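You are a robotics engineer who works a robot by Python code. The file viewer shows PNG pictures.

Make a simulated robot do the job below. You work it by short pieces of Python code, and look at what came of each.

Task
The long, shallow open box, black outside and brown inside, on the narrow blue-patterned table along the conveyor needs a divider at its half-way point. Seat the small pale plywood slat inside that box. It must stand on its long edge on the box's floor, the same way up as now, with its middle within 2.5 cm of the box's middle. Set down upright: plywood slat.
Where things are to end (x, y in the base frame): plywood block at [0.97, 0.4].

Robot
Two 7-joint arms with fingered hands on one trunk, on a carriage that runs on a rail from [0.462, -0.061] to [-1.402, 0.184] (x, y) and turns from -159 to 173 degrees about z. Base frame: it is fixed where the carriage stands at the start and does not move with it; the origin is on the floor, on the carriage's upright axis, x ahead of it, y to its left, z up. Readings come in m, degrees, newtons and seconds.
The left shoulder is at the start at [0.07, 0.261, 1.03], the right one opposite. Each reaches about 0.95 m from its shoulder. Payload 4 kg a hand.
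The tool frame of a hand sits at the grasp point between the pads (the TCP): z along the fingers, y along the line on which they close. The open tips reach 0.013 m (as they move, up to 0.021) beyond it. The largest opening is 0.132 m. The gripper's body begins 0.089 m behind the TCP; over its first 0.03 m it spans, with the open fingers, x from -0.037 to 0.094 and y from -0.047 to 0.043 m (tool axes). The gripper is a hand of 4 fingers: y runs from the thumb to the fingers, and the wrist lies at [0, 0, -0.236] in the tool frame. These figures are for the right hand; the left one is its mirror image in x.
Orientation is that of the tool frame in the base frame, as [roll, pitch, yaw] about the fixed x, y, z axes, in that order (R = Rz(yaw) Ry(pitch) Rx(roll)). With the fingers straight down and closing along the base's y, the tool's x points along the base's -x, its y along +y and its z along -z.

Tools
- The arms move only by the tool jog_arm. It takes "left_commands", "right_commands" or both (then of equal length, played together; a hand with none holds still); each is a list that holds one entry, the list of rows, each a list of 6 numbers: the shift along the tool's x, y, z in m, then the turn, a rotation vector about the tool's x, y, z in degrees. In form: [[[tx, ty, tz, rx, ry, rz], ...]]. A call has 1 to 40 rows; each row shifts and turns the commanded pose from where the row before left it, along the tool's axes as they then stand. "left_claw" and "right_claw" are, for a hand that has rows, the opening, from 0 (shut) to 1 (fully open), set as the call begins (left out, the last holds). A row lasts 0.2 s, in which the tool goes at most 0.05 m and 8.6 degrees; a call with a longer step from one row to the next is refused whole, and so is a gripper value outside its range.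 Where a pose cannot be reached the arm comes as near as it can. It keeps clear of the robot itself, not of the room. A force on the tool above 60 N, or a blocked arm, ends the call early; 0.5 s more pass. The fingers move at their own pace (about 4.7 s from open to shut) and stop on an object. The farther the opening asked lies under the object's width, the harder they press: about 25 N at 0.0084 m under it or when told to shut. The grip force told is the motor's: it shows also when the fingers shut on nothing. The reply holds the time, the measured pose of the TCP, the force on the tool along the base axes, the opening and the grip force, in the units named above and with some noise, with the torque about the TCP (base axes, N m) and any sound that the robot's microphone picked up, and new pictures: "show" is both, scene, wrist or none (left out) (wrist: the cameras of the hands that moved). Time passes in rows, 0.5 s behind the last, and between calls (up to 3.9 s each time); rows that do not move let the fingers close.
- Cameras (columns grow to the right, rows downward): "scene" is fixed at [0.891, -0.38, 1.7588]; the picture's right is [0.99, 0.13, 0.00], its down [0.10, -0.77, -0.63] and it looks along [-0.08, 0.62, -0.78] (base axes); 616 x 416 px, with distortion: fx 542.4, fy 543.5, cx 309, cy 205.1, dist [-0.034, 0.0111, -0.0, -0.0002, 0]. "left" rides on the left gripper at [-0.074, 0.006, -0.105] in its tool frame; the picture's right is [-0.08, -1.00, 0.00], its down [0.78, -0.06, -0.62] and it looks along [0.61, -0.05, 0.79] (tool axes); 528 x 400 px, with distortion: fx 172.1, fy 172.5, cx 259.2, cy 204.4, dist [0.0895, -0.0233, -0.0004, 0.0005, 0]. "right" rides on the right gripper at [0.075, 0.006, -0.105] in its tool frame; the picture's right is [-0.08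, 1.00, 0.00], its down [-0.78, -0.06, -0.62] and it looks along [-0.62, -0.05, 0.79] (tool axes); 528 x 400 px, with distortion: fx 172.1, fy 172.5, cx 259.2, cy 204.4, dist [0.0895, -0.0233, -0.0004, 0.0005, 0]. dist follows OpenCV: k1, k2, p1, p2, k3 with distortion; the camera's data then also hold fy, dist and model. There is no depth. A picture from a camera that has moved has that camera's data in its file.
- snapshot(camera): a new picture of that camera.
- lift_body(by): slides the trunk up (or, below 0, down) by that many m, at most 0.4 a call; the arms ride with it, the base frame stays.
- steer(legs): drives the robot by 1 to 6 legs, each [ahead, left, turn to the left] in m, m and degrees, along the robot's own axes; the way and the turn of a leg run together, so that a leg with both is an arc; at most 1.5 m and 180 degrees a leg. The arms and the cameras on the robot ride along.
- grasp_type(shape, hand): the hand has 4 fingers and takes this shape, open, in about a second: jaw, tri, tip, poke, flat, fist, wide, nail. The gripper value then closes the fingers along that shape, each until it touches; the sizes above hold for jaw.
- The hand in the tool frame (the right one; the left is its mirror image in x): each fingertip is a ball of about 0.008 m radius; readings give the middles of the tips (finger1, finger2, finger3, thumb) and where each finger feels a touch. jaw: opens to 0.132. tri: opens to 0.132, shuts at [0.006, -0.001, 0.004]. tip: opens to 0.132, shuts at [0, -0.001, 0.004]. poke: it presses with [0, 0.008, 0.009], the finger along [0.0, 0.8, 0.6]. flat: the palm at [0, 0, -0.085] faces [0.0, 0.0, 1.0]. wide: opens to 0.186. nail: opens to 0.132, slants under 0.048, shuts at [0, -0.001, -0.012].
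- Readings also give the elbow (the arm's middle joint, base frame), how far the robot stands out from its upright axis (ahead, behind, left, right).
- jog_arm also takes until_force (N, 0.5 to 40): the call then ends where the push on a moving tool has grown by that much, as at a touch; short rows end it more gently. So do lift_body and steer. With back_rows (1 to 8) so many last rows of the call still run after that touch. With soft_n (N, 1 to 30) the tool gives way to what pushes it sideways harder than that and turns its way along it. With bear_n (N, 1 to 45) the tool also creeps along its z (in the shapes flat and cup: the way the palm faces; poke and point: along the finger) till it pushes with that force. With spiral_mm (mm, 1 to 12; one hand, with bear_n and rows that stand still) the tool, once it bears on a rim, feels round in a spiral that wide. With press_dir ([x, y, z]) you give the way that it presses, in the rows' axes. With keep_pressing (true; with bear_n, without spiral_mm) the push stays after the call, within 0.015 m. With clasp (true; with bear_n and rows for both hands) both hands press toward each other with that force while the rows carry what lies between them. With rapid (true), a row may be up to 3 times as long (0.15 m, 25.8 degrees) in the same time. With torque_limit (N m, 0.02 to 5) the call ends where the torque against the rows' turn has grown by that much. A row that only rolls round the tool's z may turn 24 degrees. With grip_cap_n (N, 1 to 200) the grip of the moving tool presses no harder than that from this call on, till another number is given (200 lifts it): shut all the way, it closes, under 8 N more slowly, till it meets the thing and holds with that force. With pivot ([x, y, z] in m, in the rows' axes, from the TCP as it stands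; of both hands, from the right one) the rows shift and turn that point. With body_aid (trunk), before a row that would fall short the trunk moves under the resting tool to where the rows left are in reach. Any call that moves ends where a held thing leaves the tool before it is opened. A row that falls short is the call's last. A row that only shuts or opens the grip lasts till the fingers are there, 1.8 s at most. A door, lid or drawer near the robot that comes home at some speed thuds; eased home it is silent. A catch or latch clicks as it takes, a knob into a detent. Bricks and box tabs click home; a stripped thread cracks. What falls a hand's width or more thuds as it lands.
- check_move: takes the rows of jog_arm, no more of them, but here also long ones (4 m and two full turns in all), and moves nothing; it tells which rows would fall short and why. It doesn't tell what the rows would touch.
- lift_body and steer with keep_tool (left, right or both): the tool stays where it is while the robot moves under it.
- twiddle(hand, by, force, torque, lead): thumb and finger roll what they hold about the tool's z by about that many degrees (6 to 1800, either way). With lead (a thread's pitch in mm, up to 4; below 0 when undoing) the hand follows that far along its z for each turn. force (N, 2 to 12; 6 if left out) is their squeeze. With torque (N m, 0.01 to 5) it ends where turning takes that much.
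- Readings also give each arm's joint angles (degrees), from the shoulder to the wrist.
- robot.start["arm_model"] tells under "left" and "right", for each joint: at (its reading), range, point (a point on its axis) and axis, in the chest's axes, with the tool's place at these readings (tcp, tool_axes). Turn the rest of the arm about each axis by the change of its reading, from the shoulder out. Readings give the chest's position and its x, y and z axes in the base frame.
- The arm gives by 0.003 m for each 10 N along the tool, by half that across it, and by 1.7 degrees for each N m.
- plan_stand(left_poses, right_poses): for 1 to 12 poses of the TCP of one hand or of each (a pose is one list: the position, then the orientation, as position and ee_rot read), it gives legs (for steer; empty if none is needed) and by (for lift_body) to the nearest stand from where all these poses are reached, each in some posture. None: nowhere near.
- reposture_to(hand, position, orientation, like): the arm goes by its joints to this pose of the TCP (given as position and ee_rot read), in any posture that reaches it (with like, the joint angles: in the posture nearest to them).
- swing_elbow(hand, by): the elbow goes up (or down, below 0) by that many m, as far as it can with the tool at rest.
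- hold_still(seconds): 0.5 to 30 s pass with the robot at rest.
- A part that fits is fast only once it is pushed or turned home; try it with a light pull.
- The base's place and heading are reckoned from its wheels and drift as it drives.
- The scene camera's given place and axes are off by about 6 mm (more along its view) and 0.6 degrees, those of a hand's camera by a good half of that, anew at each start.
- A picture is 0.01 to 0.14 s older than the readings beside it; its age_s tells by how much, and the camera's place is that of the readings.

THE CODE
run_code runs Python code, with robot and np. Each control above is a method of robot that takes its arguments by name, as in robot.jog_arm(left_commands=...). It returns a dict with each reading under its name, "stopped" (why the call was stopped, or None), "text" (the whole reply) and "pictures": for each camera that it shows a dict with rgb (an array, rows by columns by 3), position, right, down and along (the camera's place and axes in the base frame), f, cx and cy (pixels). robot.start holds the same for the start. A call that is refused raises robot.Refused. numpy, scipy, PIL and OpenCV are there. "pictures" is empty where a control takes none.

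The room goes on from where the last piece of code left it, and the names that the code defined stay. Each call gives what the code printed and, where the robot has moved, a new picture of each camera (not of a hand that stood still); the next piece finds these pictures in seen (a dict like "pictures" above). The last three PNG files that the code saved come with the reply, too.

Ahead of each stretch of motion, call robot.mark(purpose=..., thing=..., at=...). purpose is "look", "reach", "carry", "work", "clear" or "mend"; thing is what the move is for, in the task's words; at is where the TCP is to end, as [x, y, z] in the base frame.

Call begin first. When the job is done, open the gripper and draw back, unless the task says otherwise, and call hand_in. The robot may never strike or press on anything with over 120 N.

Request:
begin()

```text
The code runs in /workdir/runs/start0.
clock: 0.0
left_position: [0.5769, 0.3561, 1.1775]
left_ee_rot: [-180.0, 0.1, 180.0]
left_ft_force: [-0.3, 0.9, 0.7]
left_ft_torque: [0.0, 0.01, 0.01]
left_opening: 0.1318
left_grasp_force: 0.0
left_shape: jaw
left_fingertips: [[-0.0229, 0.0741, 0.0051], [0.0, 0.0739, 0.0049], [0.0222, 0.0736, 0.0053], [-0.0002, -0.0764, 0.0038]]
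left_joint angles: [138.3, 34.2, -120.3, 49.0, -60.3, 115.2, -79.1]
left_elbow: [0.2962, 0.4464, 1.2604]
right_position: [0.6793, -0.1496, 1.1428]
right_ee_rot: [180.0, 0.0, -180.0]
right_ft_force: [0.1, -0.2, -0.5]
right_ft_torque: [0.01, -0.01, 0.01]
right_opening: 0.1319
right_grasp_force: 0.1
right_shape: jaw
right_fingertips: [[0.0233, 0.0737, 0.0053], [-0.0002, 0.0736, 0.0046], [-0.0234, 0.0746, 0.0047], [0.0, -0.0742, 0.0043]]
right_joint angles: [122.2, 2.7, -92.9, 35.1, 110.7, -115.2, -53.8]
right_elbow: [0.391, -0.2477, 1.2296]
trunk travel left (down, up): [-0.507, 0.433]
robot x, y, heading: [0.0002, -0.0024, -0.2]
stands out: [0.73, 1.626, 0.526, 0.325]
chest position: [-0.0006, -0.0007, 1.0299]
chest axes: [[1.0, 0.0, 0.0], [0.0, 1.0, 0.0], [0.0, 0.0, 1.0]]
at 0 s; pictures: scene, right, left
```

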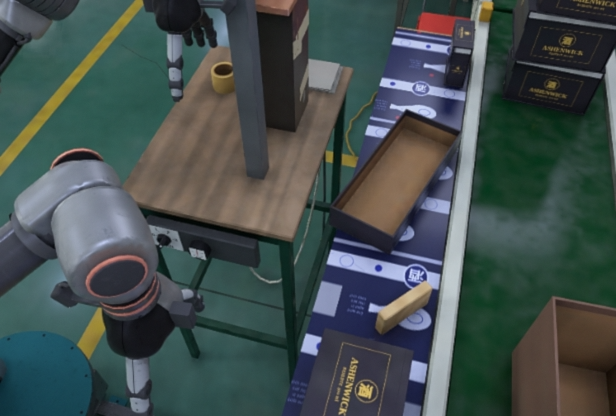

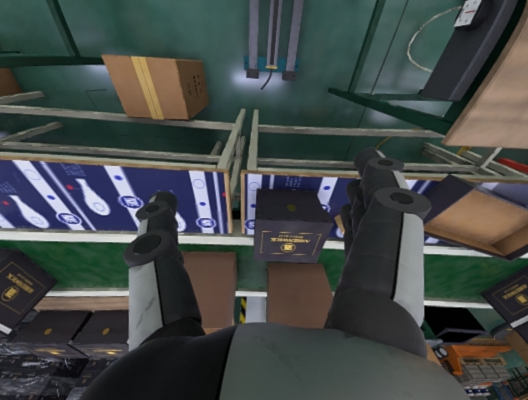

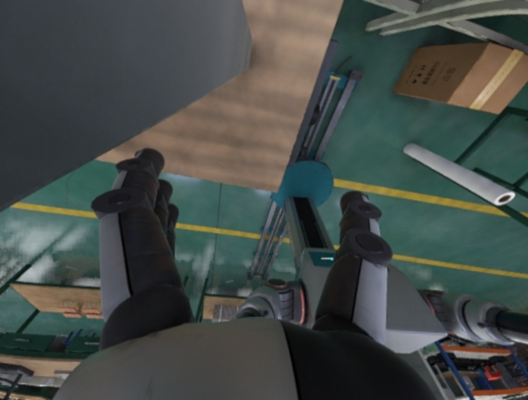

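```python
from PIL import Image
import cv2
S=robot.start
print(S.keys())
for k,p in S['pictures'].items():
    print(k,{a:b for a,b in p.items() if a!='rgb'})
print(S['arm_model'])
def crop(img,box,sc,name):
    im=Image.fromarray(img).crop(box)
    im=im.resize((im.width*sc,im.height*sc),Image.BICUBIC); im.save(name)
crop(S['pictures']['scene']['rgb'],(300,90,490,280),5,'a.png')
crop(S['pictures']['scene']['rgb'],(340,260,460,360),8,'b.png')
crop(S['pictures']['right']['rgb'],(228,100,528,300),4,'c.png')
```

```text
dict_keys(['stopped', 'text', 'clock', 'left_position', 'left_ee_rot', 'left_ft_force', 'left_ft_torque', 'left_opening', 'left_grasp_force', 'left_shape', 'left_fingertips', 'left_joint angles', 'left_elbow', 'right_position', 'right_ee_rot', 'right_ft_force', 'right_ft_torque', 'right_opening', 'right_grasp_force', 'right_shape', 'right_fingertips', 'right_joint angles', 'right_elbow', 'trunk travel left (down, up)', 'robot x, y, heading', 'stands out', 'chest position', 'chest axes', 'pictures', 'arm_model'])
scene {'position': array([ 0.891 , -0.38  ,  1.7588]), 'right': array([0.9916, 0.1296, 0.    ]), 'down': array([ 0.101 , -0.7729, -0.6264]), 'along': array([-0.0812,  0.6211, -0.7795]), 'f': 542.4, 'cx': 309.0, 'cy': 205.1, 'fy': 543.5, 'dist': array([-0.034 ,  0.0111, -0.    , -0.0002,  0.    ]), 'model': 'radial', 'age_s': 0.102}
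right {'position': array([ 0.6063, -0.1434,  1.2474]), 'right': array([ 0.0795,  0.9968, -0.0012]), 'down': array([ 0.7849, -0.0619,  0.6165]), 'along': array([ 0.6145, -0.0501, -0.7874]), 'f': 172.1, 'cx': 259.2, 'cy': 204.4, 'fy': 172.5, 'dist': array([ 0.0895, -0.0233, -0.0004,  0.0005,  0.    ]), 'model': 'radial', 'age_s': 0.105}
left {'position': array([0.6506, 0.3605, 1.284 ]), 'right': array([ 0.0786, -0.997 , -0.001 ]), 'down': array([-0.7854, -0.0625,  0.6158]), 'along': array([-0.614 , -0.0476, -0.7879]), 'f': 172.1, 'cx': 259.2, 'cy': 204.4, 'fy': 172.5, 'dist': array([ 0.0895, -0.0233, -0.0004,  0.0005,  0.    ]), 'model': 'radial', 'age_s': 0.109}
{'left': {'at': [138.26, 34.18, -120.27, 48.97, -60.29, 115.16, -79.13], 'range': [[-66.0, 170.0], [-23.0, 147.0], [-147.0, 147.0], [2.0, 144.0], [-164.0, 164.0], [-115.0, 115.0], [-172.0, 172.0]], 'point': [[0.07, 0.1879, 0.0], [0.07, 0.261, 0.0], [0.1316, 0.3238, 0.069], [0.2971, 0.448, 0.2308], [0.3897, 0.4579, 0.2898], [0.5773, 0.3561, 0.3854], [0.5773, 0.3561, 0.3304]], 'axis': [[0.0, -1.0, 0.0], [-0.7462, 0.0, 0.6657], [-0.5507, -0.5618, -0.6173], [0.4559, 0.4171, -0.7863], [-0.889, 0.1701, -0.4252], [0.1881, 0.9821, -0.0003], [0.0001, 0.0003, 1.0]], 'slides': [False, False, False, False, False, False, False], 'tcp': [0.5773, 0.3561, 0.149], 'tool_axes': [[-1.0, -0.0005, 0.0001], [-0.0005, 1.0, -0.0003], [-0.0001, -0.0003, -1.0]]}, 'right': {'at': [122.21, 2.7, -92.86, 35.09, 110.72, -115.16, -53.77], 'range': [[-66.0, 170.0], [-23.0, 147.0], [-147.0, 147.0], [2.0, 144.0], [-164.0, 164.0], [-115.0, 115.0], [-172.0, 172.0]], 'point': [[0.07, -0.1879, 0.0], [0.07, -0.261, 0.0], [0.1645, -0.2663, 0.0595], [0.387, -0.2473, 0.1978], [0.4777, -0.2172, 0.2528], [0.6799, -0.1492, 0.3485], [0.6799, -0.1492, 0.2935]],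 'axis': [[0.0, -1.0, 0.0], [0.5329, 0.0, -0.8461], [0.8452, -0.047, 0.5324], [-0.5303, 0.0499, 0.8463], [0.7297, 0.535, 0.4257], [0.5913, -0.8065, 0.0], [0.0004, 0.0003, -1.0]], 'slides': [False, False, False, False, False, False, False], 'tcp': [0.68, -0.1491, 0.1121], 'tool_axes': [[-1.0, -0.0003, -0.0004], [-0.0003, 1.0, 0.0003], [0.0004, 0.0003, -1.0]]}}
at 0 s; pictures: a.png, b.png, c.png
```

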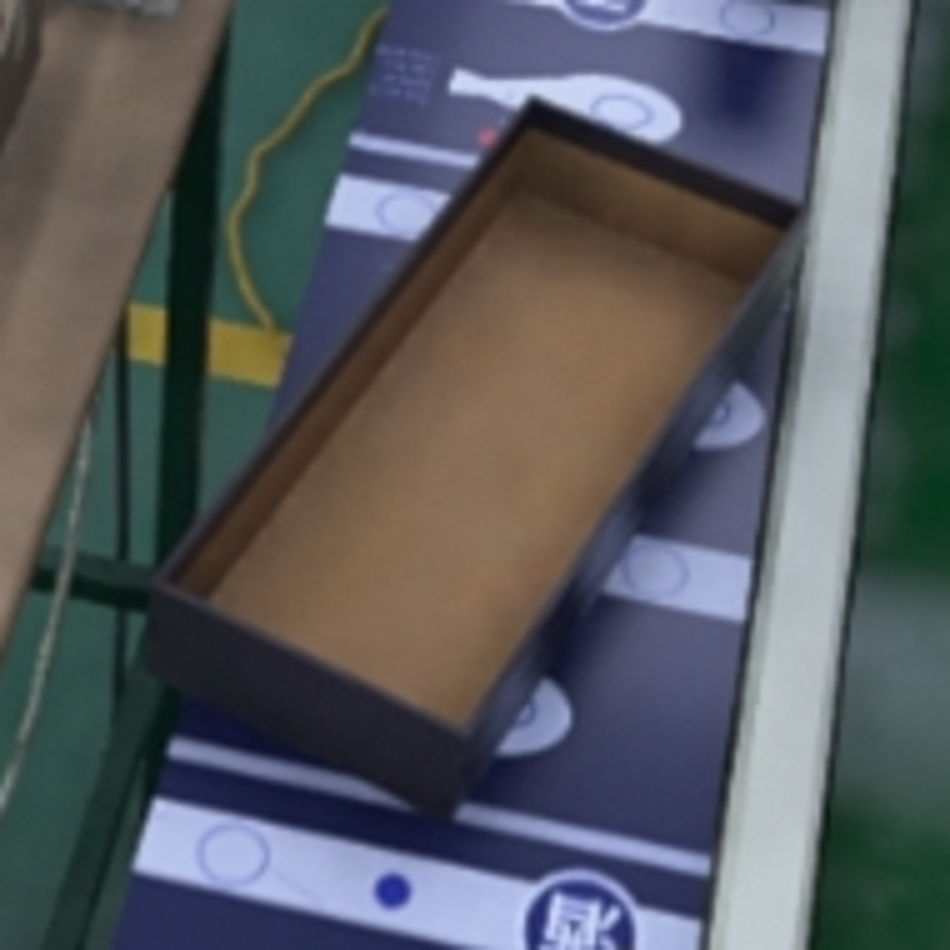

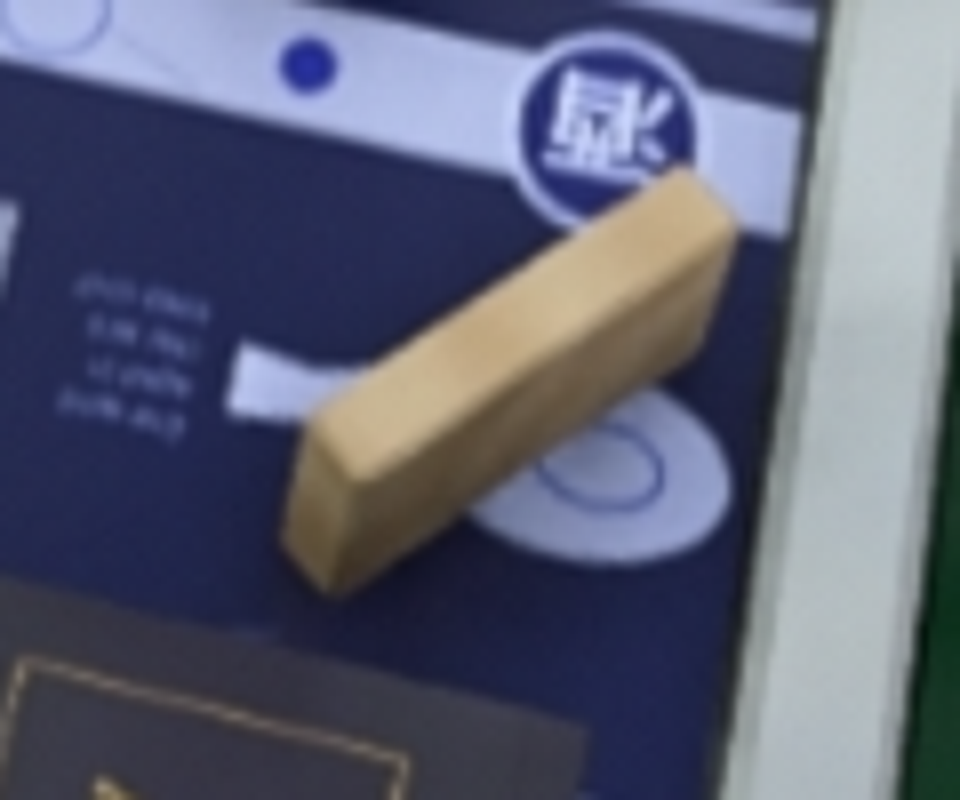

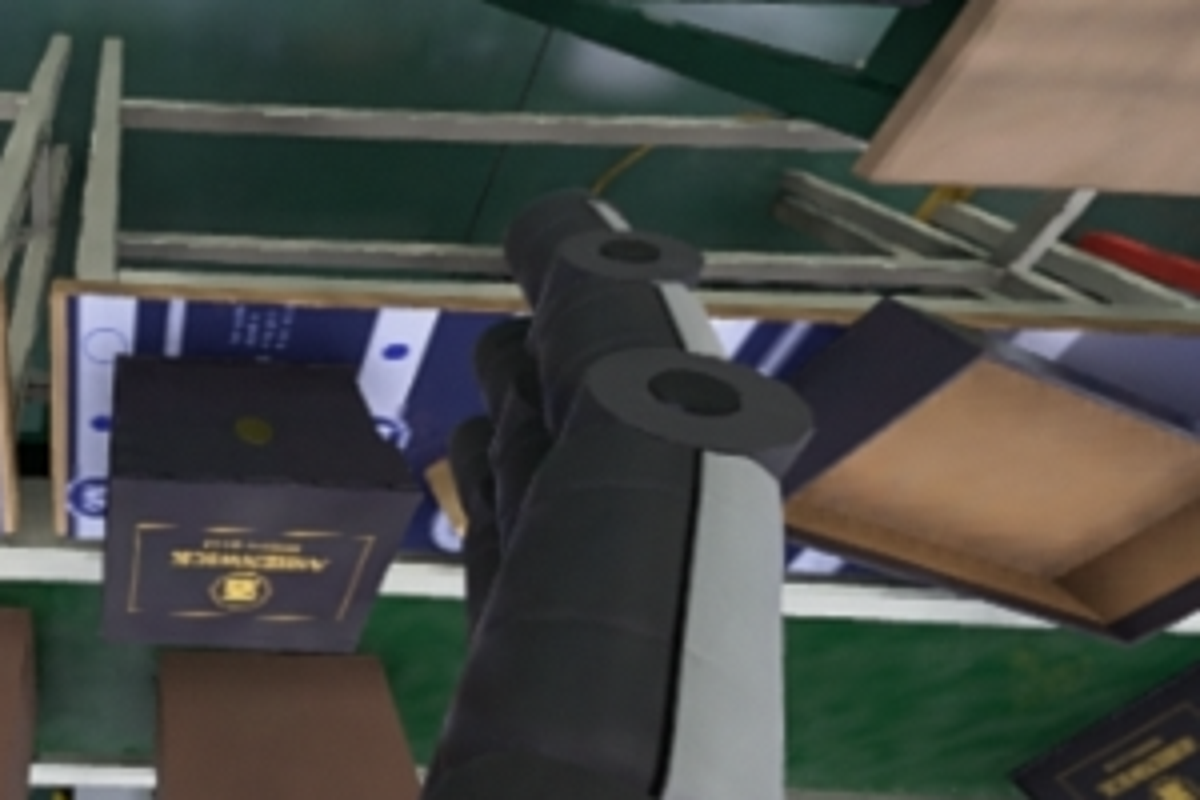

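```python
from scipy.spatial.transform import Rotation as Rot
from scipy.optimize import least_squares
def Kof(p): return np.array([[p['f'],0,p['cx']],[0,p['fy'],p['cy']],[0,0,1.]])
def Rof(p):
    M=np.array([p['right'],p['down'],p['along']],float).T
    u,s,vt=np.linalg.svd(M); return u@vt
def ray(p,uv):
    n=cv2.undistortPointsIter(np.array([[uv]],float),Kof(p),np.array(p['dist'],float),None,None,(3,100,1e-10))[0,0]
    d=Rof(p)@np.array([n[0],n[1],1.]); return np.array(p['position'],float),d/np.linalg.norm(d)
def onz(p,uv,z):
    o,d=ray(p,uv); return o+d*(z-o[2])/d[2]
def proj(p,X):
    X=np.atleast_2d(np.array(X,float)); c=(X-p['position'])@Rof(p)
    return cv2.projectPoints(c,np.zeros(3),np.zeros(3),Kof(p),np.array(p['dist'],float))[0][:,0]
def tri(obs):
    A=np.zeros((3,3));b=np.zeros(3);rs=[ray(p,uv) for p,uv in obs]
    for o,d in rs:
        M=np.eye(3)-np.outer(d,d);A+=M;b+=M@o
    X=np.linalg.solve(A,b)
    return X,[float(np.linalg.norm(np.cross(X-o,d))) for o,d in rs]
np.set_printoptions(precision=4,suppress=True)
sc=S['pictures']['scene'];rc=S['pictures']['right'];lc=S['pictures']['left']
A=lambda x,y:(300+x/5-.5,90+y/5-.5)
B=lambda x,y:(340+x/8-.5,260+y/8-.5)
C=lambda x,y:(228+x/4-.5,100+y/4-.5)
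print('dot',tri([(sc,B(308,66)),(rc,C(395,351))]))
print('rim near-left',tri([(sc,A(155,582)),(rc,C(988,345))]))
print('bottom near-left',tri([(sc,A(146,668)),(rc,C(890,298))]))
print('rim far right',tri([(sc,A(806,208)),(rc,C(1130,642))]))
print('wood table corner',tri([(sc,(293,237)),(rc,C(872,180))]))
for z in (0.70,0.72,0.74,0.76,0.78,0.8,0.82):
    print(z,[onz(sc,A(*q),z)[:2] for q in [(155,582),(468,738),(806,208),(531,97)]])
```

```text
dot (array([0.9195, 0.0956, 0.8674]), [0.08727510360291825, 0.08727510360291828])
rim near-left (array([0.8476, 0.2877, 0.9208]), [0.0030968319938258788, 0.0030968319938259933])
bottom near-left (array([0.8463, 0.281 , 0.8713]), [0.004021108366716679, 0.00402110836671667])
rim far right (array([1.1115, 0.5307, 0.9275]), [0.002653067651638543, 0.002653067651638582])
wood table corner (array([0.7781, 0.2437, 0.8613]), [0.004500682441445731, 0.004500682441445632])
0.7 [array([0.8344, 0.4681]), array([0.993 , 0.3925]), array([1.1706, 0.7843]), array([1.0147, 0.8578])]
0.72 [array([0.8354, 0.4521]), array([0.9911, 0.3779]), array([1.1654, 0.7623]), array([1.0123, 0.8344])]
0.74 [array([0.8365, 0.4361]), array([0.9892, 0.3633]), array([1.1601, 0.7403]), array([1.01 , 0.811])]
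0.76 [array([0.8376, 0.42  ]), array([0.9872, 0.3488]), array([1.1548, 0.7183]), array([1.0077, 0.7877])]
0.78 [array([0.8387, 0.404 ]), array([0.9853, 0.3342]), array([1.1495, 0.6963]), array([1.0053, 0.7643])]
0.8 [array([0.8397, 0.388 ]), array([0.9834, 0.3196]), array([1.1442, 0.6743]), array([1.003 , 0.7409])]
0.82 [array([0.8408, 0.372 ]), array([0.9815, 0.305 ]), array([1.139 , 0.6523]), array([1.0007, 0.7175])]
at 0 s; pictures: none, as the robot has not moved
```

```python
def avg(cam,n=8):
    ps=[robot.snapshot(camera=cam) for _ in range(n)]
    ps=[p['pictures'][cam] for p in ps]
    p=dict(ps[-1]); p['rgb']=np.clip(np.mean([q['rgb'].astype(float) for q in ps],0)+.5,0,255).astype(np.uint8)
    for k in ('position','right','down','along'): p[k]=np.mean([q[k] for q in ps],0)
    return p
r=robot.snapshot(camera='scene'); print(r['text'])
sc=avg('scene')
for z in (0.91,0.92,0.93):
    P=np.array([onz(sc,A(*q),z) for q in [(155,582),(468,738),(806,208),(531,97)]])
    print(z,P[:,:2],P.mean(0),[round(float(np.linalg.norm(P[i]-P[i-1])),4) for i in range(4)],[round(float(np.degrees(np.arctan2(*(P[i]-P[i-1])[1::-1]))),1) for i in range(4)])
for z in (0.90,0.91,0.92):
    P=np.array([onz(sc,B(*q),z) for q in [(308,418),(356,482),(742,222),(686,160)]])
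    print(z,P[:,:2],P.mean(0),[round(float(np.linalg.norm(P[i]-P[i-1])),4) for i in range(4)],[round(float(np.degrees(np.arctan2(*(P[i]-P[i-1])[1::-1]))),1) for i in range(4)])
for z in (0.85,0.86,0.87):
    print(z,[onz(sc,B(*q),z) for q in [(280,545),(334,602),(700,348)]], onz(sc,A(450,820),z))
crop(sc['rgb'],(0,0,616,416),2,'a.png')
crop(sc['rgb'],(360,270,450,345),12,'b.png')
```

```text
taken
0.91 [[0.8456 0.2999]
 [0.9728 0.2393]
 [1.1152 0.5534]
 [0.9901 0.6123]] [0.9809 0.4262 0.91  ] [0.3442, 0.1409, 0.3448, 0.1382] [-114.8, -25.5, 65.6, 154.8]
0.92 [[0.8461 0.2919]
 [0.9718 0.232 ]
 [1.1125 0.5424]
 [0.989  0.6006]] [0.9799 0.4167 0.92  ] [0.3402, 0.1392, 0.3408, 0.1366] [-114.8, -25.5, 65.6, 154.8]
0.93 [[0.8467 0.2839]
 [0.9709 0.2247]
 [1.1099 0.5314]
 [0.9878 0.5889]] [0.9788 0.4072 0.93  ] [0.3361, 0.1375, 0.3367, 0.135] [-114.8, -25.5, 65.6, 154.8]
0.9 [[0.9529 0.0821]
 [0.9641 0.068 ]
 [1.0482 0.144 ]
 [1.0356 0.1587]] [1.0002 0.1132 0.9   ] [0.1127, 0.018, 0.1134, 0.0194] [-137.2, -51.7, 42.1, 130.5]
0.91 [[0.9522 0.0767]
 [0.9632 0.0627]
 [1.0463 0.1379]
 [1.0339 0.1525]] [0.9989 0.1075 0.91  ] [0.1114, 0.0178, 0.112, 0.0192] [-137.2, -51.7, 42.1, 130.5]
0.92 [[0.9515 0.0713]
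 [0.9624 0.0575]
 [1.0445 0.1318]
 [1.0322 0.1462]] [0.9976 0.1017 0.92  ] [0.1101, 0.0176, 0.1107, 0.019] [-137.2, -51.7, 42.1, 130.5]
0.85 [array([0.9518, 0.076 , 0.85  ]), array([0.9647, 0.0636, 0.85  ]), array([1.0472, 0.139 , 0.85  ])] [0.9727 0.2417 0.85  ]
0.86 [array([0.9512, 0.071 , 0.86  ]), array([0.9639, 0.0587, 0.86  ]), array([1.0454, 0.1333, 0.86  ])] [0.9718 0.2349 0.86  ]
0.87 [array([0.9505, 0.066 , 0.87  ]), array([0.9631, 0.0538, 0.87  ]), array([1.0437, 0.1276, 0.87  ])] [0.9709 0.228  0.87  ]
at 0 s; pictures: a.png, b.png
```

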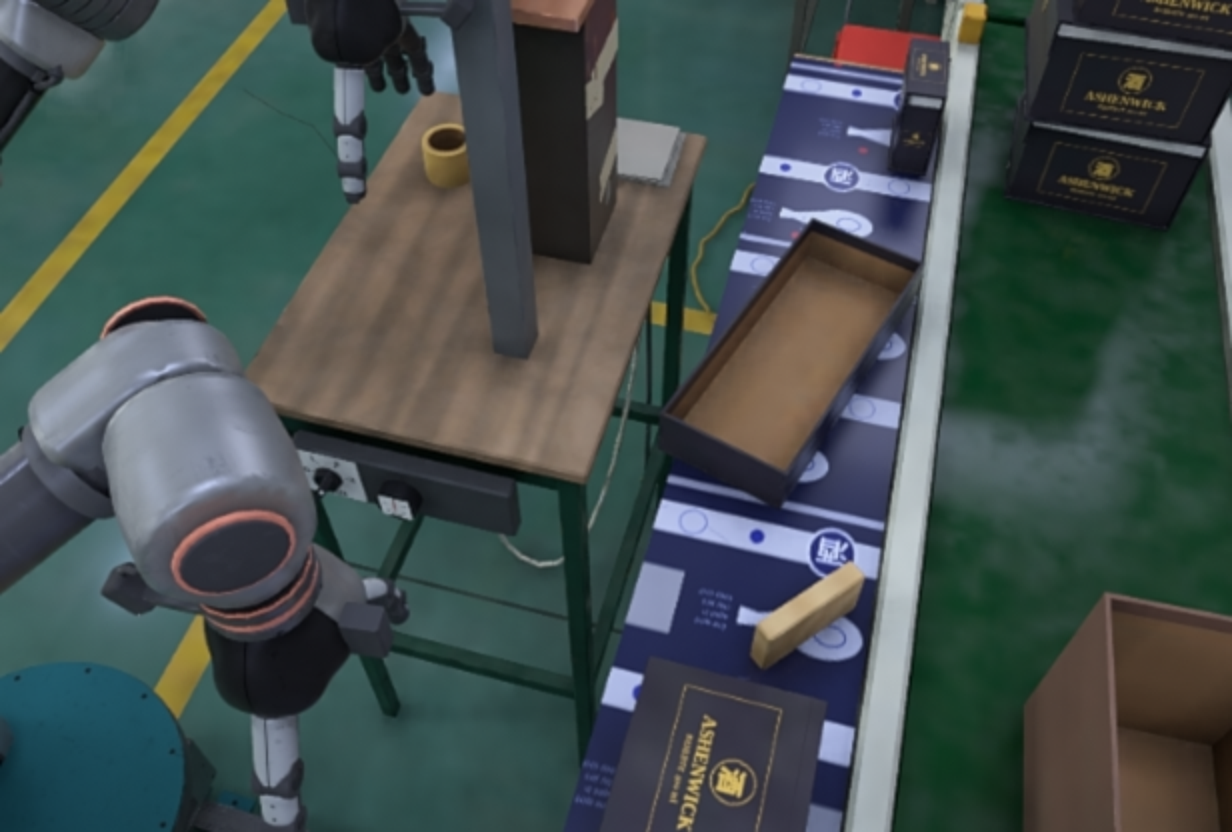

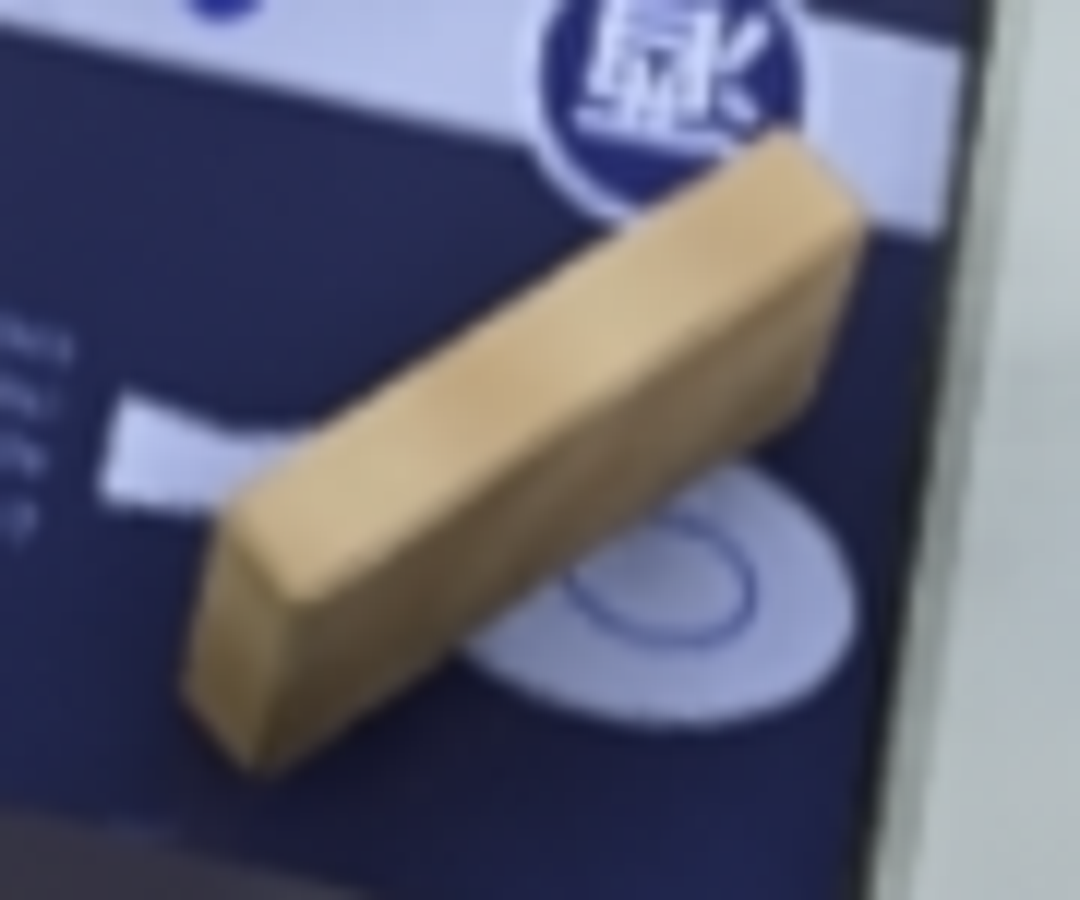

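```python
D=lambda x,y:(x/2-.5,y/2-.5)
lc=avg('left',4); rc=avg('right',4)
zt=0.865
print('post',[onz(sc,D(*q),zt) for q in [(493,352),(527,358),(537,338)]])
print('wood table',[onz(sc,D(*q),zt) for q in [(585,478),(706,137),(432,93),(240,385)]])
print('tall box',[onz(sc,D(*q),zt) for q in [(533,253),(590,263),(616,200)]])
print('mug',onz(sc,D(448,172),zt))
print('closed box top', tri([(sc,D(650,657)),(rc,C(421,490))]),tri([(sc,D(826,701)),(rc,C(358,652))]))
print('closed box in right',[onz(rc,C(*q),1.0) for q in [(108,476),(421,490),(358,652),(104,640)]],[onz(rc,C(*q),0.868) for q in [(118,354),(358,368)]])
print('cams',proj(sc,[rc['position'],lc['position'],S['left_position'],S['right_position'],[0,0,0.1],[0,0,0.3]])*2)
print('post in left',[onz(lc,q,zt) for q in [(250,68),(252,35)]])
for z in (0.1,0.2,0.3): print(z,onz(sc,D(185,770),z),onz(sc,D(80,663),z))
crop(lc['rgb'],(0,0,528,400),2,'a.png');crop(rc['rgb'],(0,0,528,400),2,'b.png')
for h in ('left','right'):
  for a,b in ((42.4,-25),(-137.6,155),(42.4,155),(-137.6,-25)):
    poses=[[0.997,0.10,0.905,180,0,180+a],[0.997,0.10,1.0,180,0,180+a],[0.978,0.408,1.0,180,0,180+b],[0.978,0.408,0.91,180,0,180+b]]
    r=robot.plan_stand(**{h+'_poses':poses}); print(h,a,b,r['text'])
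```

```text
post [array([0.6489, 0.3973, 0.865 ]), array([0.6878, 0.3934, 0.865 ]), array([0.6934, 0.4242, 0.865 ])]
wood table [array([0.7751, 0.2423, 0.865 ]), array([0.8521, 0.81  , 0.865 ]), array([0.4671, 0.8596, 0.865 ]), array([0.3865, 0.315 , 0.865 ])]
tall box [array([0.6643, 0.5595, 0.865 ]), array([0.7345, 0.5512, 0.865 ]), array([0.7502, 0.668 , 0.865 ])]
mug [0.5285 0.6947 0.865 ]
closed box top (array([ 0.8661, -0.0096,  0.9898]), [0.004480434074677102, 0.004480434074676979]) (array([ 1.0006, -0.0279,  0.9929]), [0.002729576881956174, 0.0027295768819562845])
closed box in right [array([ 0.8334, -0.171 ,  1.    ]), array([ 0.854 , -0.0197,  1.    ]), array([ 0.9878, -0.034 ,  1.    ]), array([ 0.9659, -0.1862,  1.    ])] [array([ 0.848 , -0.1689,  0.868 ]), array([ 0.8717, -0.0133,  0.868 ])]
cams [[141.3898 616.5036]
 [437.0198  29.2115]
 [368.4732 136.4658]
 [314.5794 724.9241]
 [ 59.9068 849.4554]
 [  0.1333 803.54  ]]
post in left [array([0.6427, 0.3775, 0.865 ]), array([0.6845, 0.3759, 0.865 ])]
0.1 [0.1396 0.1431 0.1   ] [-0.1028  0.2926  0.1   ]
0.2 [0.1849 0.1116 0.2   ] [-0.0429  0.252   0.2   ]
0.3 [0.2302 0.0801 0.3   ] [0.017  0.2115 0.3   ]
left 42.4 -25 legs: [[0.4074, -0.0535, 0.0]]
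by: 0.0
left -137.6 155 legs: [[0.4074, -0.0535, 0.0]]
by: 0.0
left 42.4 155 legs: [[0.4074, -0.0535, 0.0]]
by: 0.0
left -137.6 -25 legs: [[0.4074, -0.0535, 0.0]]
by: 0.0
right 42.4 -25 legs: [[0.3396, -0.0446, 0.0], [0.0, 0.0, 90.0]]
by: 0.0
right -137.6 155 legs: [[0.3396, -0.0446, 0.0], [0.0, 0.0, 90.0]]
by: 0.0
right 42.4 155 legs: [[0.3396, -0.0446, 0.0], [0.0, 0.0, 90.0]]
by: 0.0
right -137.6 -25 legs: [[0.3396, -0.0446, 0.0], [0.0, 0.0, 90.0]]
by: 0.0
at 0 s; pictures: scene, a.png, b.png
```

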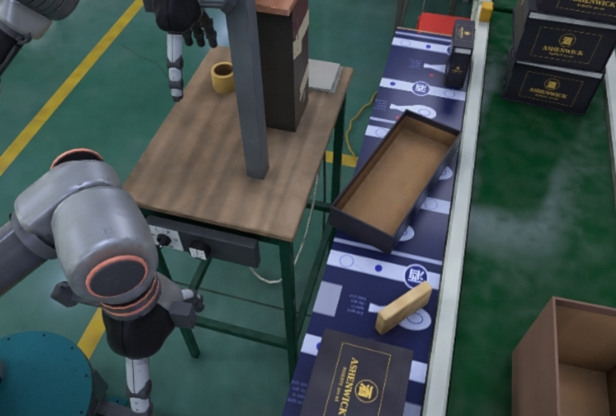

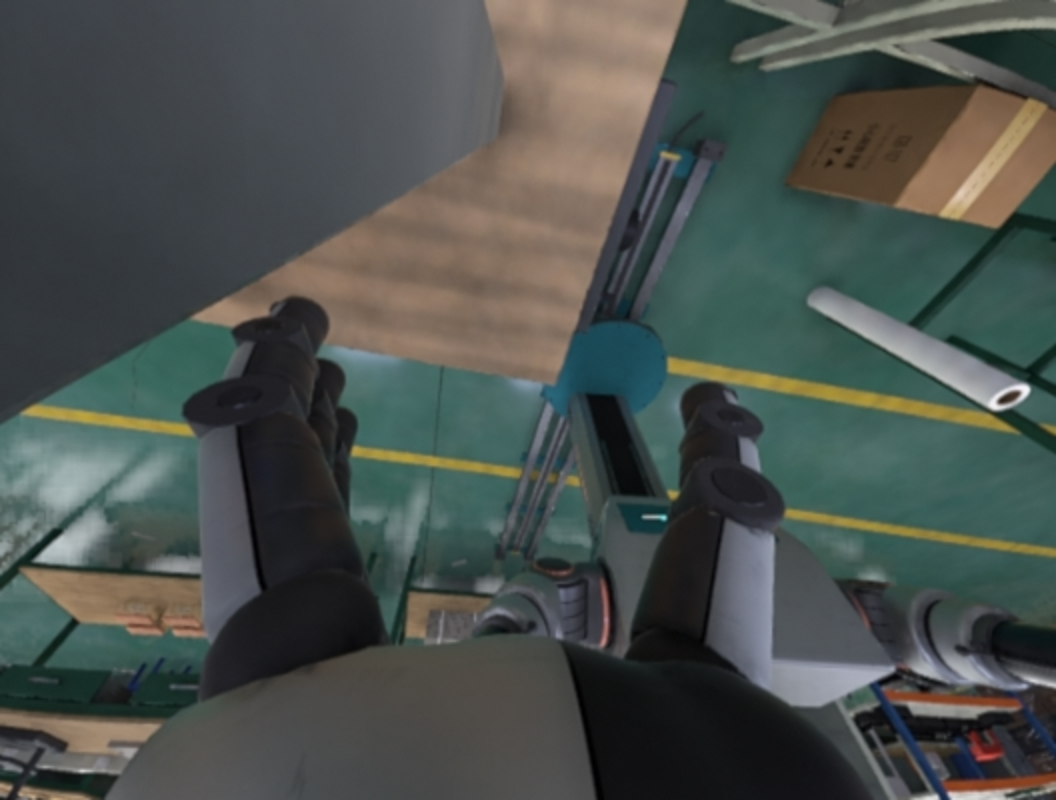

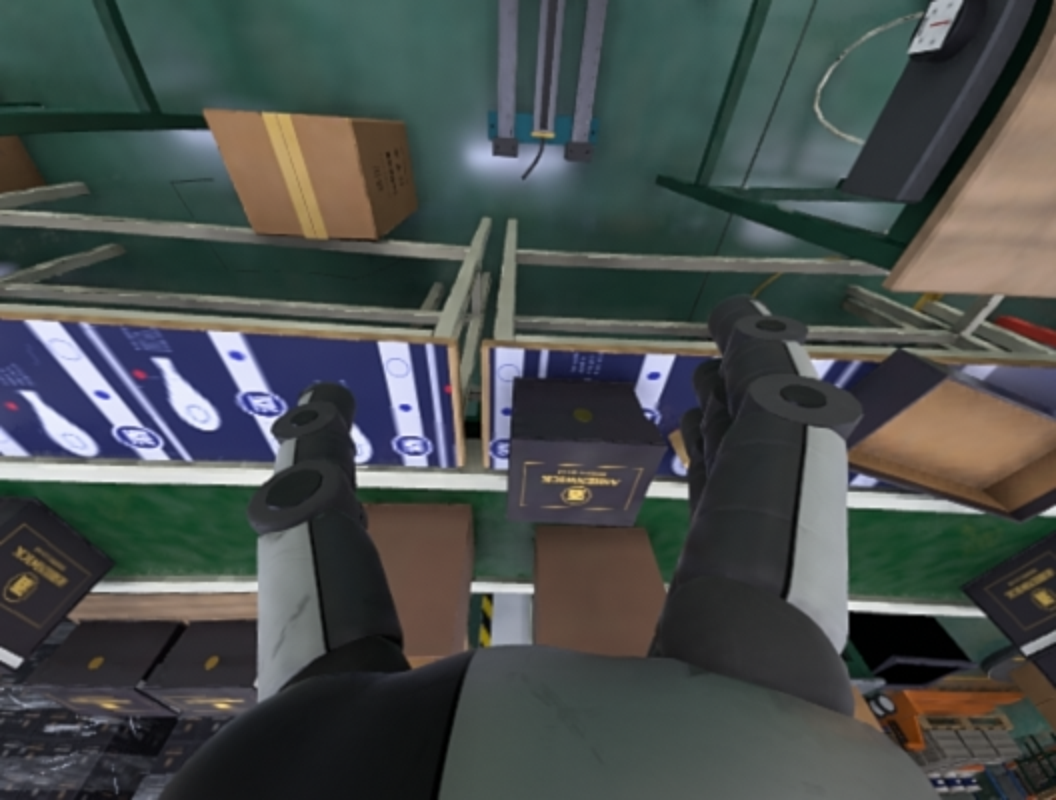

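```python
print('right side table foot',onz(lc,D(955,270),0),onz(rc,D(215,125),0),'roll',onz(lc,D(815,297),0.04),onz(lc,D(1005,398),0.04))
print('conveyor carton top corner',tri([(sc,D(1108,595)),(rc,D(665,600))]), [onz(sc,D(1108,595),z) for z in (1.0,1.05,1.1)], onz(sc,D(1025,710),0.87))
AM=S['arm_model']
def fk(h,q,full=False):
    m=AM[h];R=np.eye(3);t=np.zeros(3);pts=[];axs=[]
    for i in range(7):
        p=np.array(m['point'][i]);a=np.array(m['axis'][i]);a=a/np.linalg.norm(a)
        pts.append(R@p+t);axs.append(R@a)
        Ri=Rot.from_rotvec(a*np.radians(q[i]-m['at'][i])).as_matrix()
        t=R@(p-Ri@p)+t;R=R@Ri
    P=R@np.array(m['tcp'])+t;T=R@np.array(m['tool_axes']).T
    return (P,T,np.array(pts),np.array(axs)) if full else (P,T)
def Rdown(psi): return Rot.from_euler('xyz',[180,0,180+psi],degrees=True).as_matrix()
def track(h,q,P1,T1,n=60):
    q=np.array(q,float);P0,T0=fk(h,q);rv=Rot.from_matrix(T1@T0.T).as_rotvec()
    rg=np.array(AM[h]['range'])
    for k in range(1,n+1):
        Pt=P0+(np.array(P1)-P0)*k/n;Tt=Rot.from_rotvec(rv*k/n).as_matrix()@T0
        for it in range(15):
            P,T,pts,axs=fk(h,q,True)
            e=np.r_[Pt-P,0.3*Rot.from_matrix(Tt@T.T).as_rotvec()]
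            J=np.r_[np.cross(axs,P-pts).T,0.3*axs.T]
            q=np.clip(q+np.degrees(J.T@np.linalg.solve(J@J.T+1e-4*np.eye(6),e)),rg[:,0],rg[:,1])
    return q,np.linalg.norm(e)
def Rz(a): return Rot.from_euler('z',a,degrees=True).as_matrix()
for lift in (0,0.12):
    c=np.array([0.41,-0.054,1.03+lift]);H=55
    q=S['right_joint angles']
    for W,psi in (([0.985,0.09,1.08],42.4),([0.997,0.10,0.905],42.4),([0.997,0.10,1.0],42.4),([0.978,0.408,1.0],-25),([0.978,0.408,0.91],-25)):
        p=Rz(-H)@(np.array(W)-c);q,e=track('right',q,p,Rdown(psi-H))
        print(lift,p,q.round(0),round(e,4),'elbow',Rz(H)@fk('right',q,True)[2][3]+c)
    q,e=track('left',S['left_joint angles'],[0.42,0.356,0.149-lift],Rdown(0));print('left',q.round(0),e,fk('left',q,True)[2][3])
r=robot.check_move(left_commands=[[[0.16,0,0.12,0,0,0]]],right_commands=[[[0.23,-0.24,0.18,0,0,12.6]]]);print(r)
```

```text
right side table foot [ 0.3622 -1.1365  0.    ] [ 0.5538 -0.9584  0.    ] roll [ 0.2606 -0.7054  0.04  ] [-0.1001 -1.702   0.04  ]
conveyor carton top corner (array([1.2197, 0.0643, 0.9947]), [0.024217293160795884, 0.02421729316079602]) [array([1.2219, 0.0895, 1.    ]), array([1.2001, 0.0585, 1.05  ]), array([1.1783, 0.0276, 1.1   ])] [1.19   0.0453 0.87  ]
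0 [ 0.4478 -0.3884  0.05  ] [ 136.   64.  -95.  113.  124. -114.  -22.] 0.0 elbow [ 1.0049 -0.2177  1.1659]
0 [ 0.4628 -0.3925 -0.125 ] [ 121.   72. -104.  127.  106.  -96.  -22.] 0.0 elbow [ 1.0197 -0.2402  1.0966]
0 [ 0.4628 -0.3925 -0.03  ] [ 129.   68.  -99.  120.  117. -106.  -23.] 0.0 elbow [ 1.0144 -0.2269  1.1323]
0 [ 0.7042 -0.2003 -0.03  ] [ 117.   18. -105.   62.  115.  -96.   32.] 0.0 elbow [0.924  0.0726 1.1857]
0 [ 0.7042 -0.2003 -0.12  ] [ 111.   22. -108.   71.  112.  -87.   36.] 0.0 elbow [0.9474 0.0657 1.1503]
left [ 157.   51. -124.   85.  -53.  115.  -61.] 0.0003034392971977839 [0.1855 0.5335 0.2284]
0.12 [ 0.4478 -0.3884 -0.07  ] [ 126.   71. -100.  126.  114. -102.  -21.] 0.0 elbow [ 1.0157 -0.2419  1.2331]
0.12 [ 0.4628 -0.3925 -0.245 ] [ 108.   74. -112.  131.   91.  -83.  -21.] 0.0 elbow [ 1.0244 -0.2408  1.1806]
0.12 [ 0.4628 -0.3925 -0.15  ] [ 118.   73. -106.  129.  103.  -94.  -22.] 0.0 elbow [ 1.0208 -0.2419  1.2078]
0.12 [ 0.7042 -0.2003 -0.15  ] [ 108.   23. -106.   73.  108.  -86.   37.] 0.0 elbow [0.956  0.0651 1.2487]
0.12 [ 0.7042 -0.2003 -0.24  ] [ 101.   24. -109.   76.  104.  -78.   39.] 0.0 elbow [0.9639 0.0696 1.2063]
left [ 147.   62. -120.  102.  -61.  106.  -53.] 1.7225527623397848e-16 [0.1933 0.5757 0.1598]
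{'stopped': None, 'text': 'every row is in reach\nleft fingertips at the last pose, as now bent (base frame): [[0.44, 0.43, 1.054], [0.417, 0.43, 1.054], [0.394, 0.43, 1.054], [0.417, 0.28, 1.055]]\nright fingertips at the last pose, as now bent (base frame): [[0.444, -0.312, 0.957], [0.466, -0.317, 0.957], [0.489, -0.322, 0.957], [0.434, -0.462, 0.958]]', 'every row is in reach': '', 'left fingertips at the last pose, as now bent (base frame)': [[0.44, 0.43, 1.054], [0.417, 0.43, 1.054], [0.394, 0.43, 1.054], [0.417, 0.28, 1.055]], 'right fingertips at the last pose, as now bent (base frame)': [[0.444, -0.312, 0.957], [0.466, -0.317, 0.957], [0.489, -0.322, 0.957], [0.434, -0.462, 0.958]], 'pictures': {}}
at 0 s; pictures: scene
```

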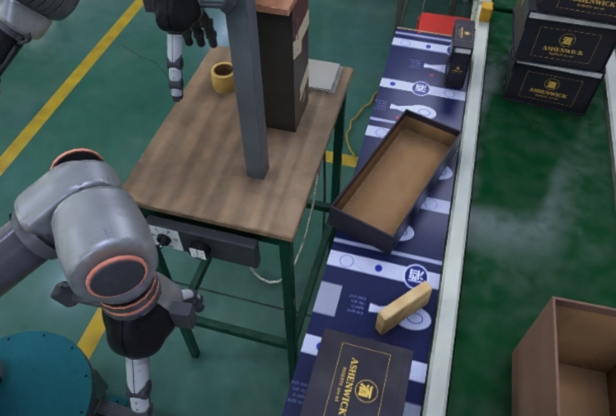

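```python
last=S
def pose(h,r=None):
    r=r or last
    return np.array(r[h+'_position'],float),Rot.from_euler('xyz',r[h+'_ee_rot'],degrees=True).as_matrix()
def to_rows(P0,R0,seq):
    rows=[]
    for P,R in seq:
        rows.append([float(v) for v in np.r_[R0.T@(P-P0),Rot.from_matrix(R0.T@R).as_rotvec(degrees=True)]]);P0,R0=P,R
    return [rows]
def line(h,P1,R1,n,ease=True):
    P0,R0=pose(h);rv=Rot.from_matrix(R1@R0.T).as_rotvec();seq=[]
    for k in range(1,n+1):
        u=k/n;s=u*u*(3-2*u) if ease else u
        seq.append((P0+(np.array(P1)-P0)*s,Rot.from_rotvec(rv*s).as_matrix()@R0))
    return to_rows(P0,R0,seq)
p=Rz(-55)@(np.array([0.99,0.095,0])-[0.41,-0.054,0]);p[2]=1.07
Lr=line('left',[0.42,0.35,1.12],Rdown(0),13);Rr=line('right',p,Rdown(42.4-55),13)
print(p,np.abs(Rr[0]).max(0))
c=robot.check_move(left_commands=Lr,right_commands=Rr);print(c['text'])
if 'every row is in reach' in c['text']:
    robot.mark(purpose='reach',thing='plywood slat',at=[0.99,0.095,1.07])
    last=robot.jog_arm(left_commands=Lr,right_commands=Rr,right_claw=0.45)
    print(last['text'])
```

```text
[ 0.4547 -0.3896  1.07  ] [0.0232 0.03   0.0084 0.     0.     1.451 ]
every row is in reach
left fingertips at the last pose, as now bent (base frame): [[0.443, 0.424, 1.116], [0.42, 0.424, 1.116], [0.397, 0.424, 1.116], [0.42, 0.274, 1.117]]
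right fingertips at the last pose, as now bent (base frame): [[0.449, -0.312, 1.064], [0.472, -0.317, 1.064], [0.494, -0.322, 1.064], [0.439, -0.462, 1.065]]
clock: 3.1
left_position: [0.421, 0.3496, 1.1219]
left_ee_rot: [-180.0, 0.1, 180.0]
left_ft_force: [0.1, 0.7, 0.3]
left_ft_torque: [-0.01, -0.02, 0.01]
left_opening: 0.1318
left_grasp_force: 0.2
left_shape: jaw
left_fingertips: [[-0.0229, 0.0741, 0.0051], [0.0, 0.0739, 0.0049], [0.0222, 0.0736, 0.0053], [-0.0002, -0.0764, 0.0038]]
left_joint angles: [148.6, 56.7, -116.4, 93.6, -57.8, 112.2, -54.1]
left_elbow: [0.198, 0.5548, 1.2175]
right_position: [0.4558, -0.3904, 1.0681]
right_ee_rot: [179.9, -0.1, 167.7]
right_ft_force: [0.1, -0.2, -0.1]
right_ft_torque: [-0.01, -0.02, 0.0]
right_opening: 0.0586
right_grasp_force: 0.1
right_shape: jaw
right_fingertips: [[0.0228, 0.0366, 0.005], [-0.0003, 0.0364, 0.0052], [-0.0233, 0.0378, 0.0046], [0.0006, -0.0393, 0.0032]]
right_joint angles: [142.8, 62.8, -106.8, 113.0, 124.3, -108.7, -25.2]
right_elbow: [0.1962, -0.5801, 1.1821]
left joints allow a turn about the tool's z of: [120.0, -230.0]
right joints allow a turn about the tool's z of: [210.0, -150.0]
trunk travel left (down, up): [-0.507, 0.433]
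robot x, y, heading: [0.0002, -0.0024, -0.2]
stands out: [0.686, 1.626, 0.636, 0.655]
chest position: [0.0002, -0.0004, 1.0298]
chest axes: [[1.0, 0.0, -0.0001], [0.0, 1.0, -0.0001], [0.0001, 0.0001, 1.0]]
at 3 s; pictures: scene, right, left
```

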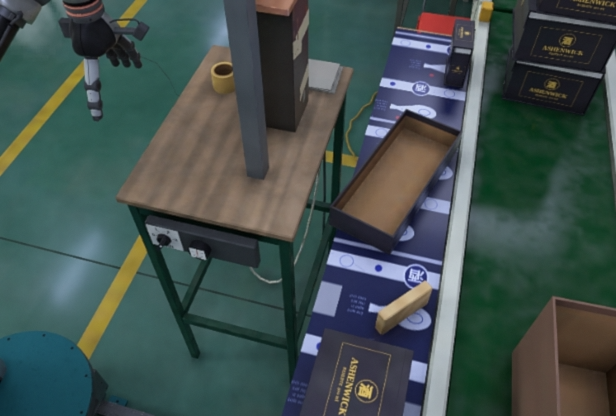

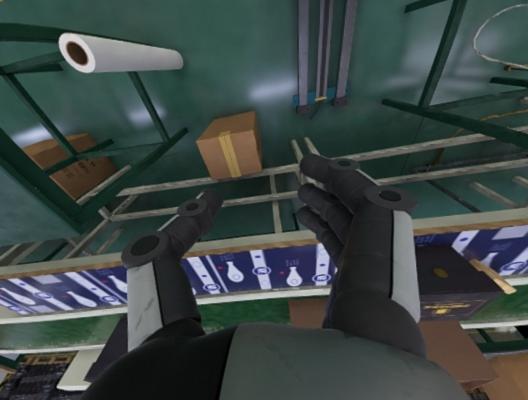

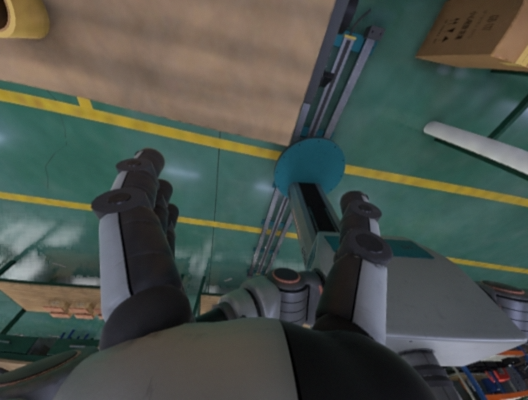

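```python
sc1=avg('scene',8); rc1=avg('right',3)
last=robot.lift_body(by=0.15,keep_tool='both');print(last['text'])
```

```text
clock: 5.9
left_position: [0.4206, 0.3501, 1.1218]
left_ee_rot: [-180.0, 0.1, 180.0]
left_ft_force: [-0.6, 0.4, -0.7]
left_ft_torque: [-0.01, -0.01, 0.02]
left_opening: 0.1318
left_grasp_force: 0.0
left_shape: jaw
left_fingertips: [[-0.0229, 0.0741, 0.0051], [0.0, 0.0739, 0.0049], [0.0222, 0.0736, 0.0053], [-0.0002, -0.0764, 0.0038]]
left_joint angles: [141.2, 65.6, -123.4, 110.5, -67.0, 96.8, -49.7]
left_elbow: [0.1914, 0.5883, 1.3052]
right_position: [0.4559, -0.3904, 1.0679]
right_ee_rot: [180.0, -0.1, 167.7]
right_ft_force: [-0.8, -0.9, -0.4]
right_ft_torque: [-0.02, 0.03, 0.01]
right_opening: 0.0586
right_grasp_force: 0.0
right_shape: jaw
right_fingertips: [[0.0228, 0.0366, 0.005], [-0.0003, 0.0364, 0.0052], [-0.0233, 0.0378, 0.0046], [0.0006, -0.0393, 0.0032]]
right_joint angles: [133.3, 70.7, -115.9, 127.7, 110.1, -94.0, -23.1]
right_elbow: [0.1899, -0.6041, 1.2717]
trunk travel left (down, up): [-0.657, 0.283]
robot x, y, heading: [0.0002, -0.0024, -0.2]
stands out: [0.686, 1.626, 0.669, 0.679]
chest position: [0.0001, -0.0005, 1.1799]
chest axes: [[1.0, 0.0, 0.0], [0.0, 1.0, 0.0], [0.0, 0.0, 1.0]]
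at 6 s; pictures: scene
```

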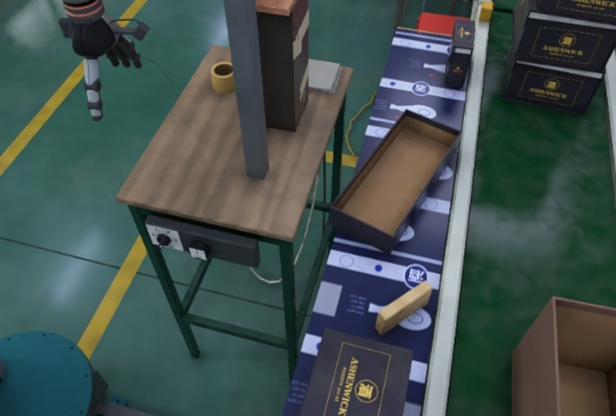

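```python
d=Rz(-55)@np.array([0.41,-0.054,0])
robot.mark(purpose='reach',thing='plywood slat',at=[0.99,0.095,1.07])
last=robot.steer(legs=[[0,0,55],[float(d[0]),float(d[1]),0]]);print(last['text'])
rc2=avg('right',8);sc2=avg('scene',4)
crop(rc2['rgb'],(0,0,528,400),3,'a.png')
```

```text
clock: 11.5
left_position: [0.353, 0.4919, 1.1222]
left_ee_rot: [-179.9, 0.0, -123.9]
left_ft_force: [-0.4, -0.2, -0.1]
left_ft_torque: [0.0, -0.04, -0.01]
left_opening: 0.1318
left_grasp_force: 0.1
left_shape: jaw
left_fingertips: [[-0.0229, 0.0741, 0.0051], [0.0, 0.0739, 0.0049], [0.0222, 0.0736, 0.0053], [-0.0002, -0.0764, 0.0038]]
left_joint angles: [141.2, 65.6, -123.4, 110.5, -66.9, 96.9, -49.7]
left_elbow: [0.0289, 0.4385, 1.3057]
right_position: [0.9871, 0.1065, 1.0688]
right_ee_rot: [-180.0, -0.1, -136.3]
right_ft_force: [0.0, -0.3, 0.3]
right_ft_torque: [0.01, -0.01, 0.01]
right_opening: 0.0586
right_grasp_force: 0.0
right_shape: jaw
right_fingertips: [[0.0228, 0.0366, 0.005], [-0.0003, 0.0364, 0.0052], [-0.0233, 0.0378, 0.0046], [0.0006, -0.0393, 0.0032]]
right_joint angles: [133.3, 70.7, -115.9, 127.7, 110.1, -94.1, -23.1]
right_elbow: [1.0151, -0.2324, 1.2728]
trunk travel left (down, up): [-0.656, 0.284]
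robot x, y, heading: [0.4078, -0.0537, 56.0]
stands out: [0.521, 1.018, 1.877, 0.679]
chest position: [0.4089, -0.0535, 1.1782]
chest axes: [[0.5587, 0.8294, 0.0], [-0.8294, 0.5587, -0.0004], [-0.0004, 0.0002, 1.0]]
at 12 s; pictures: scene, right, left, a.png
```

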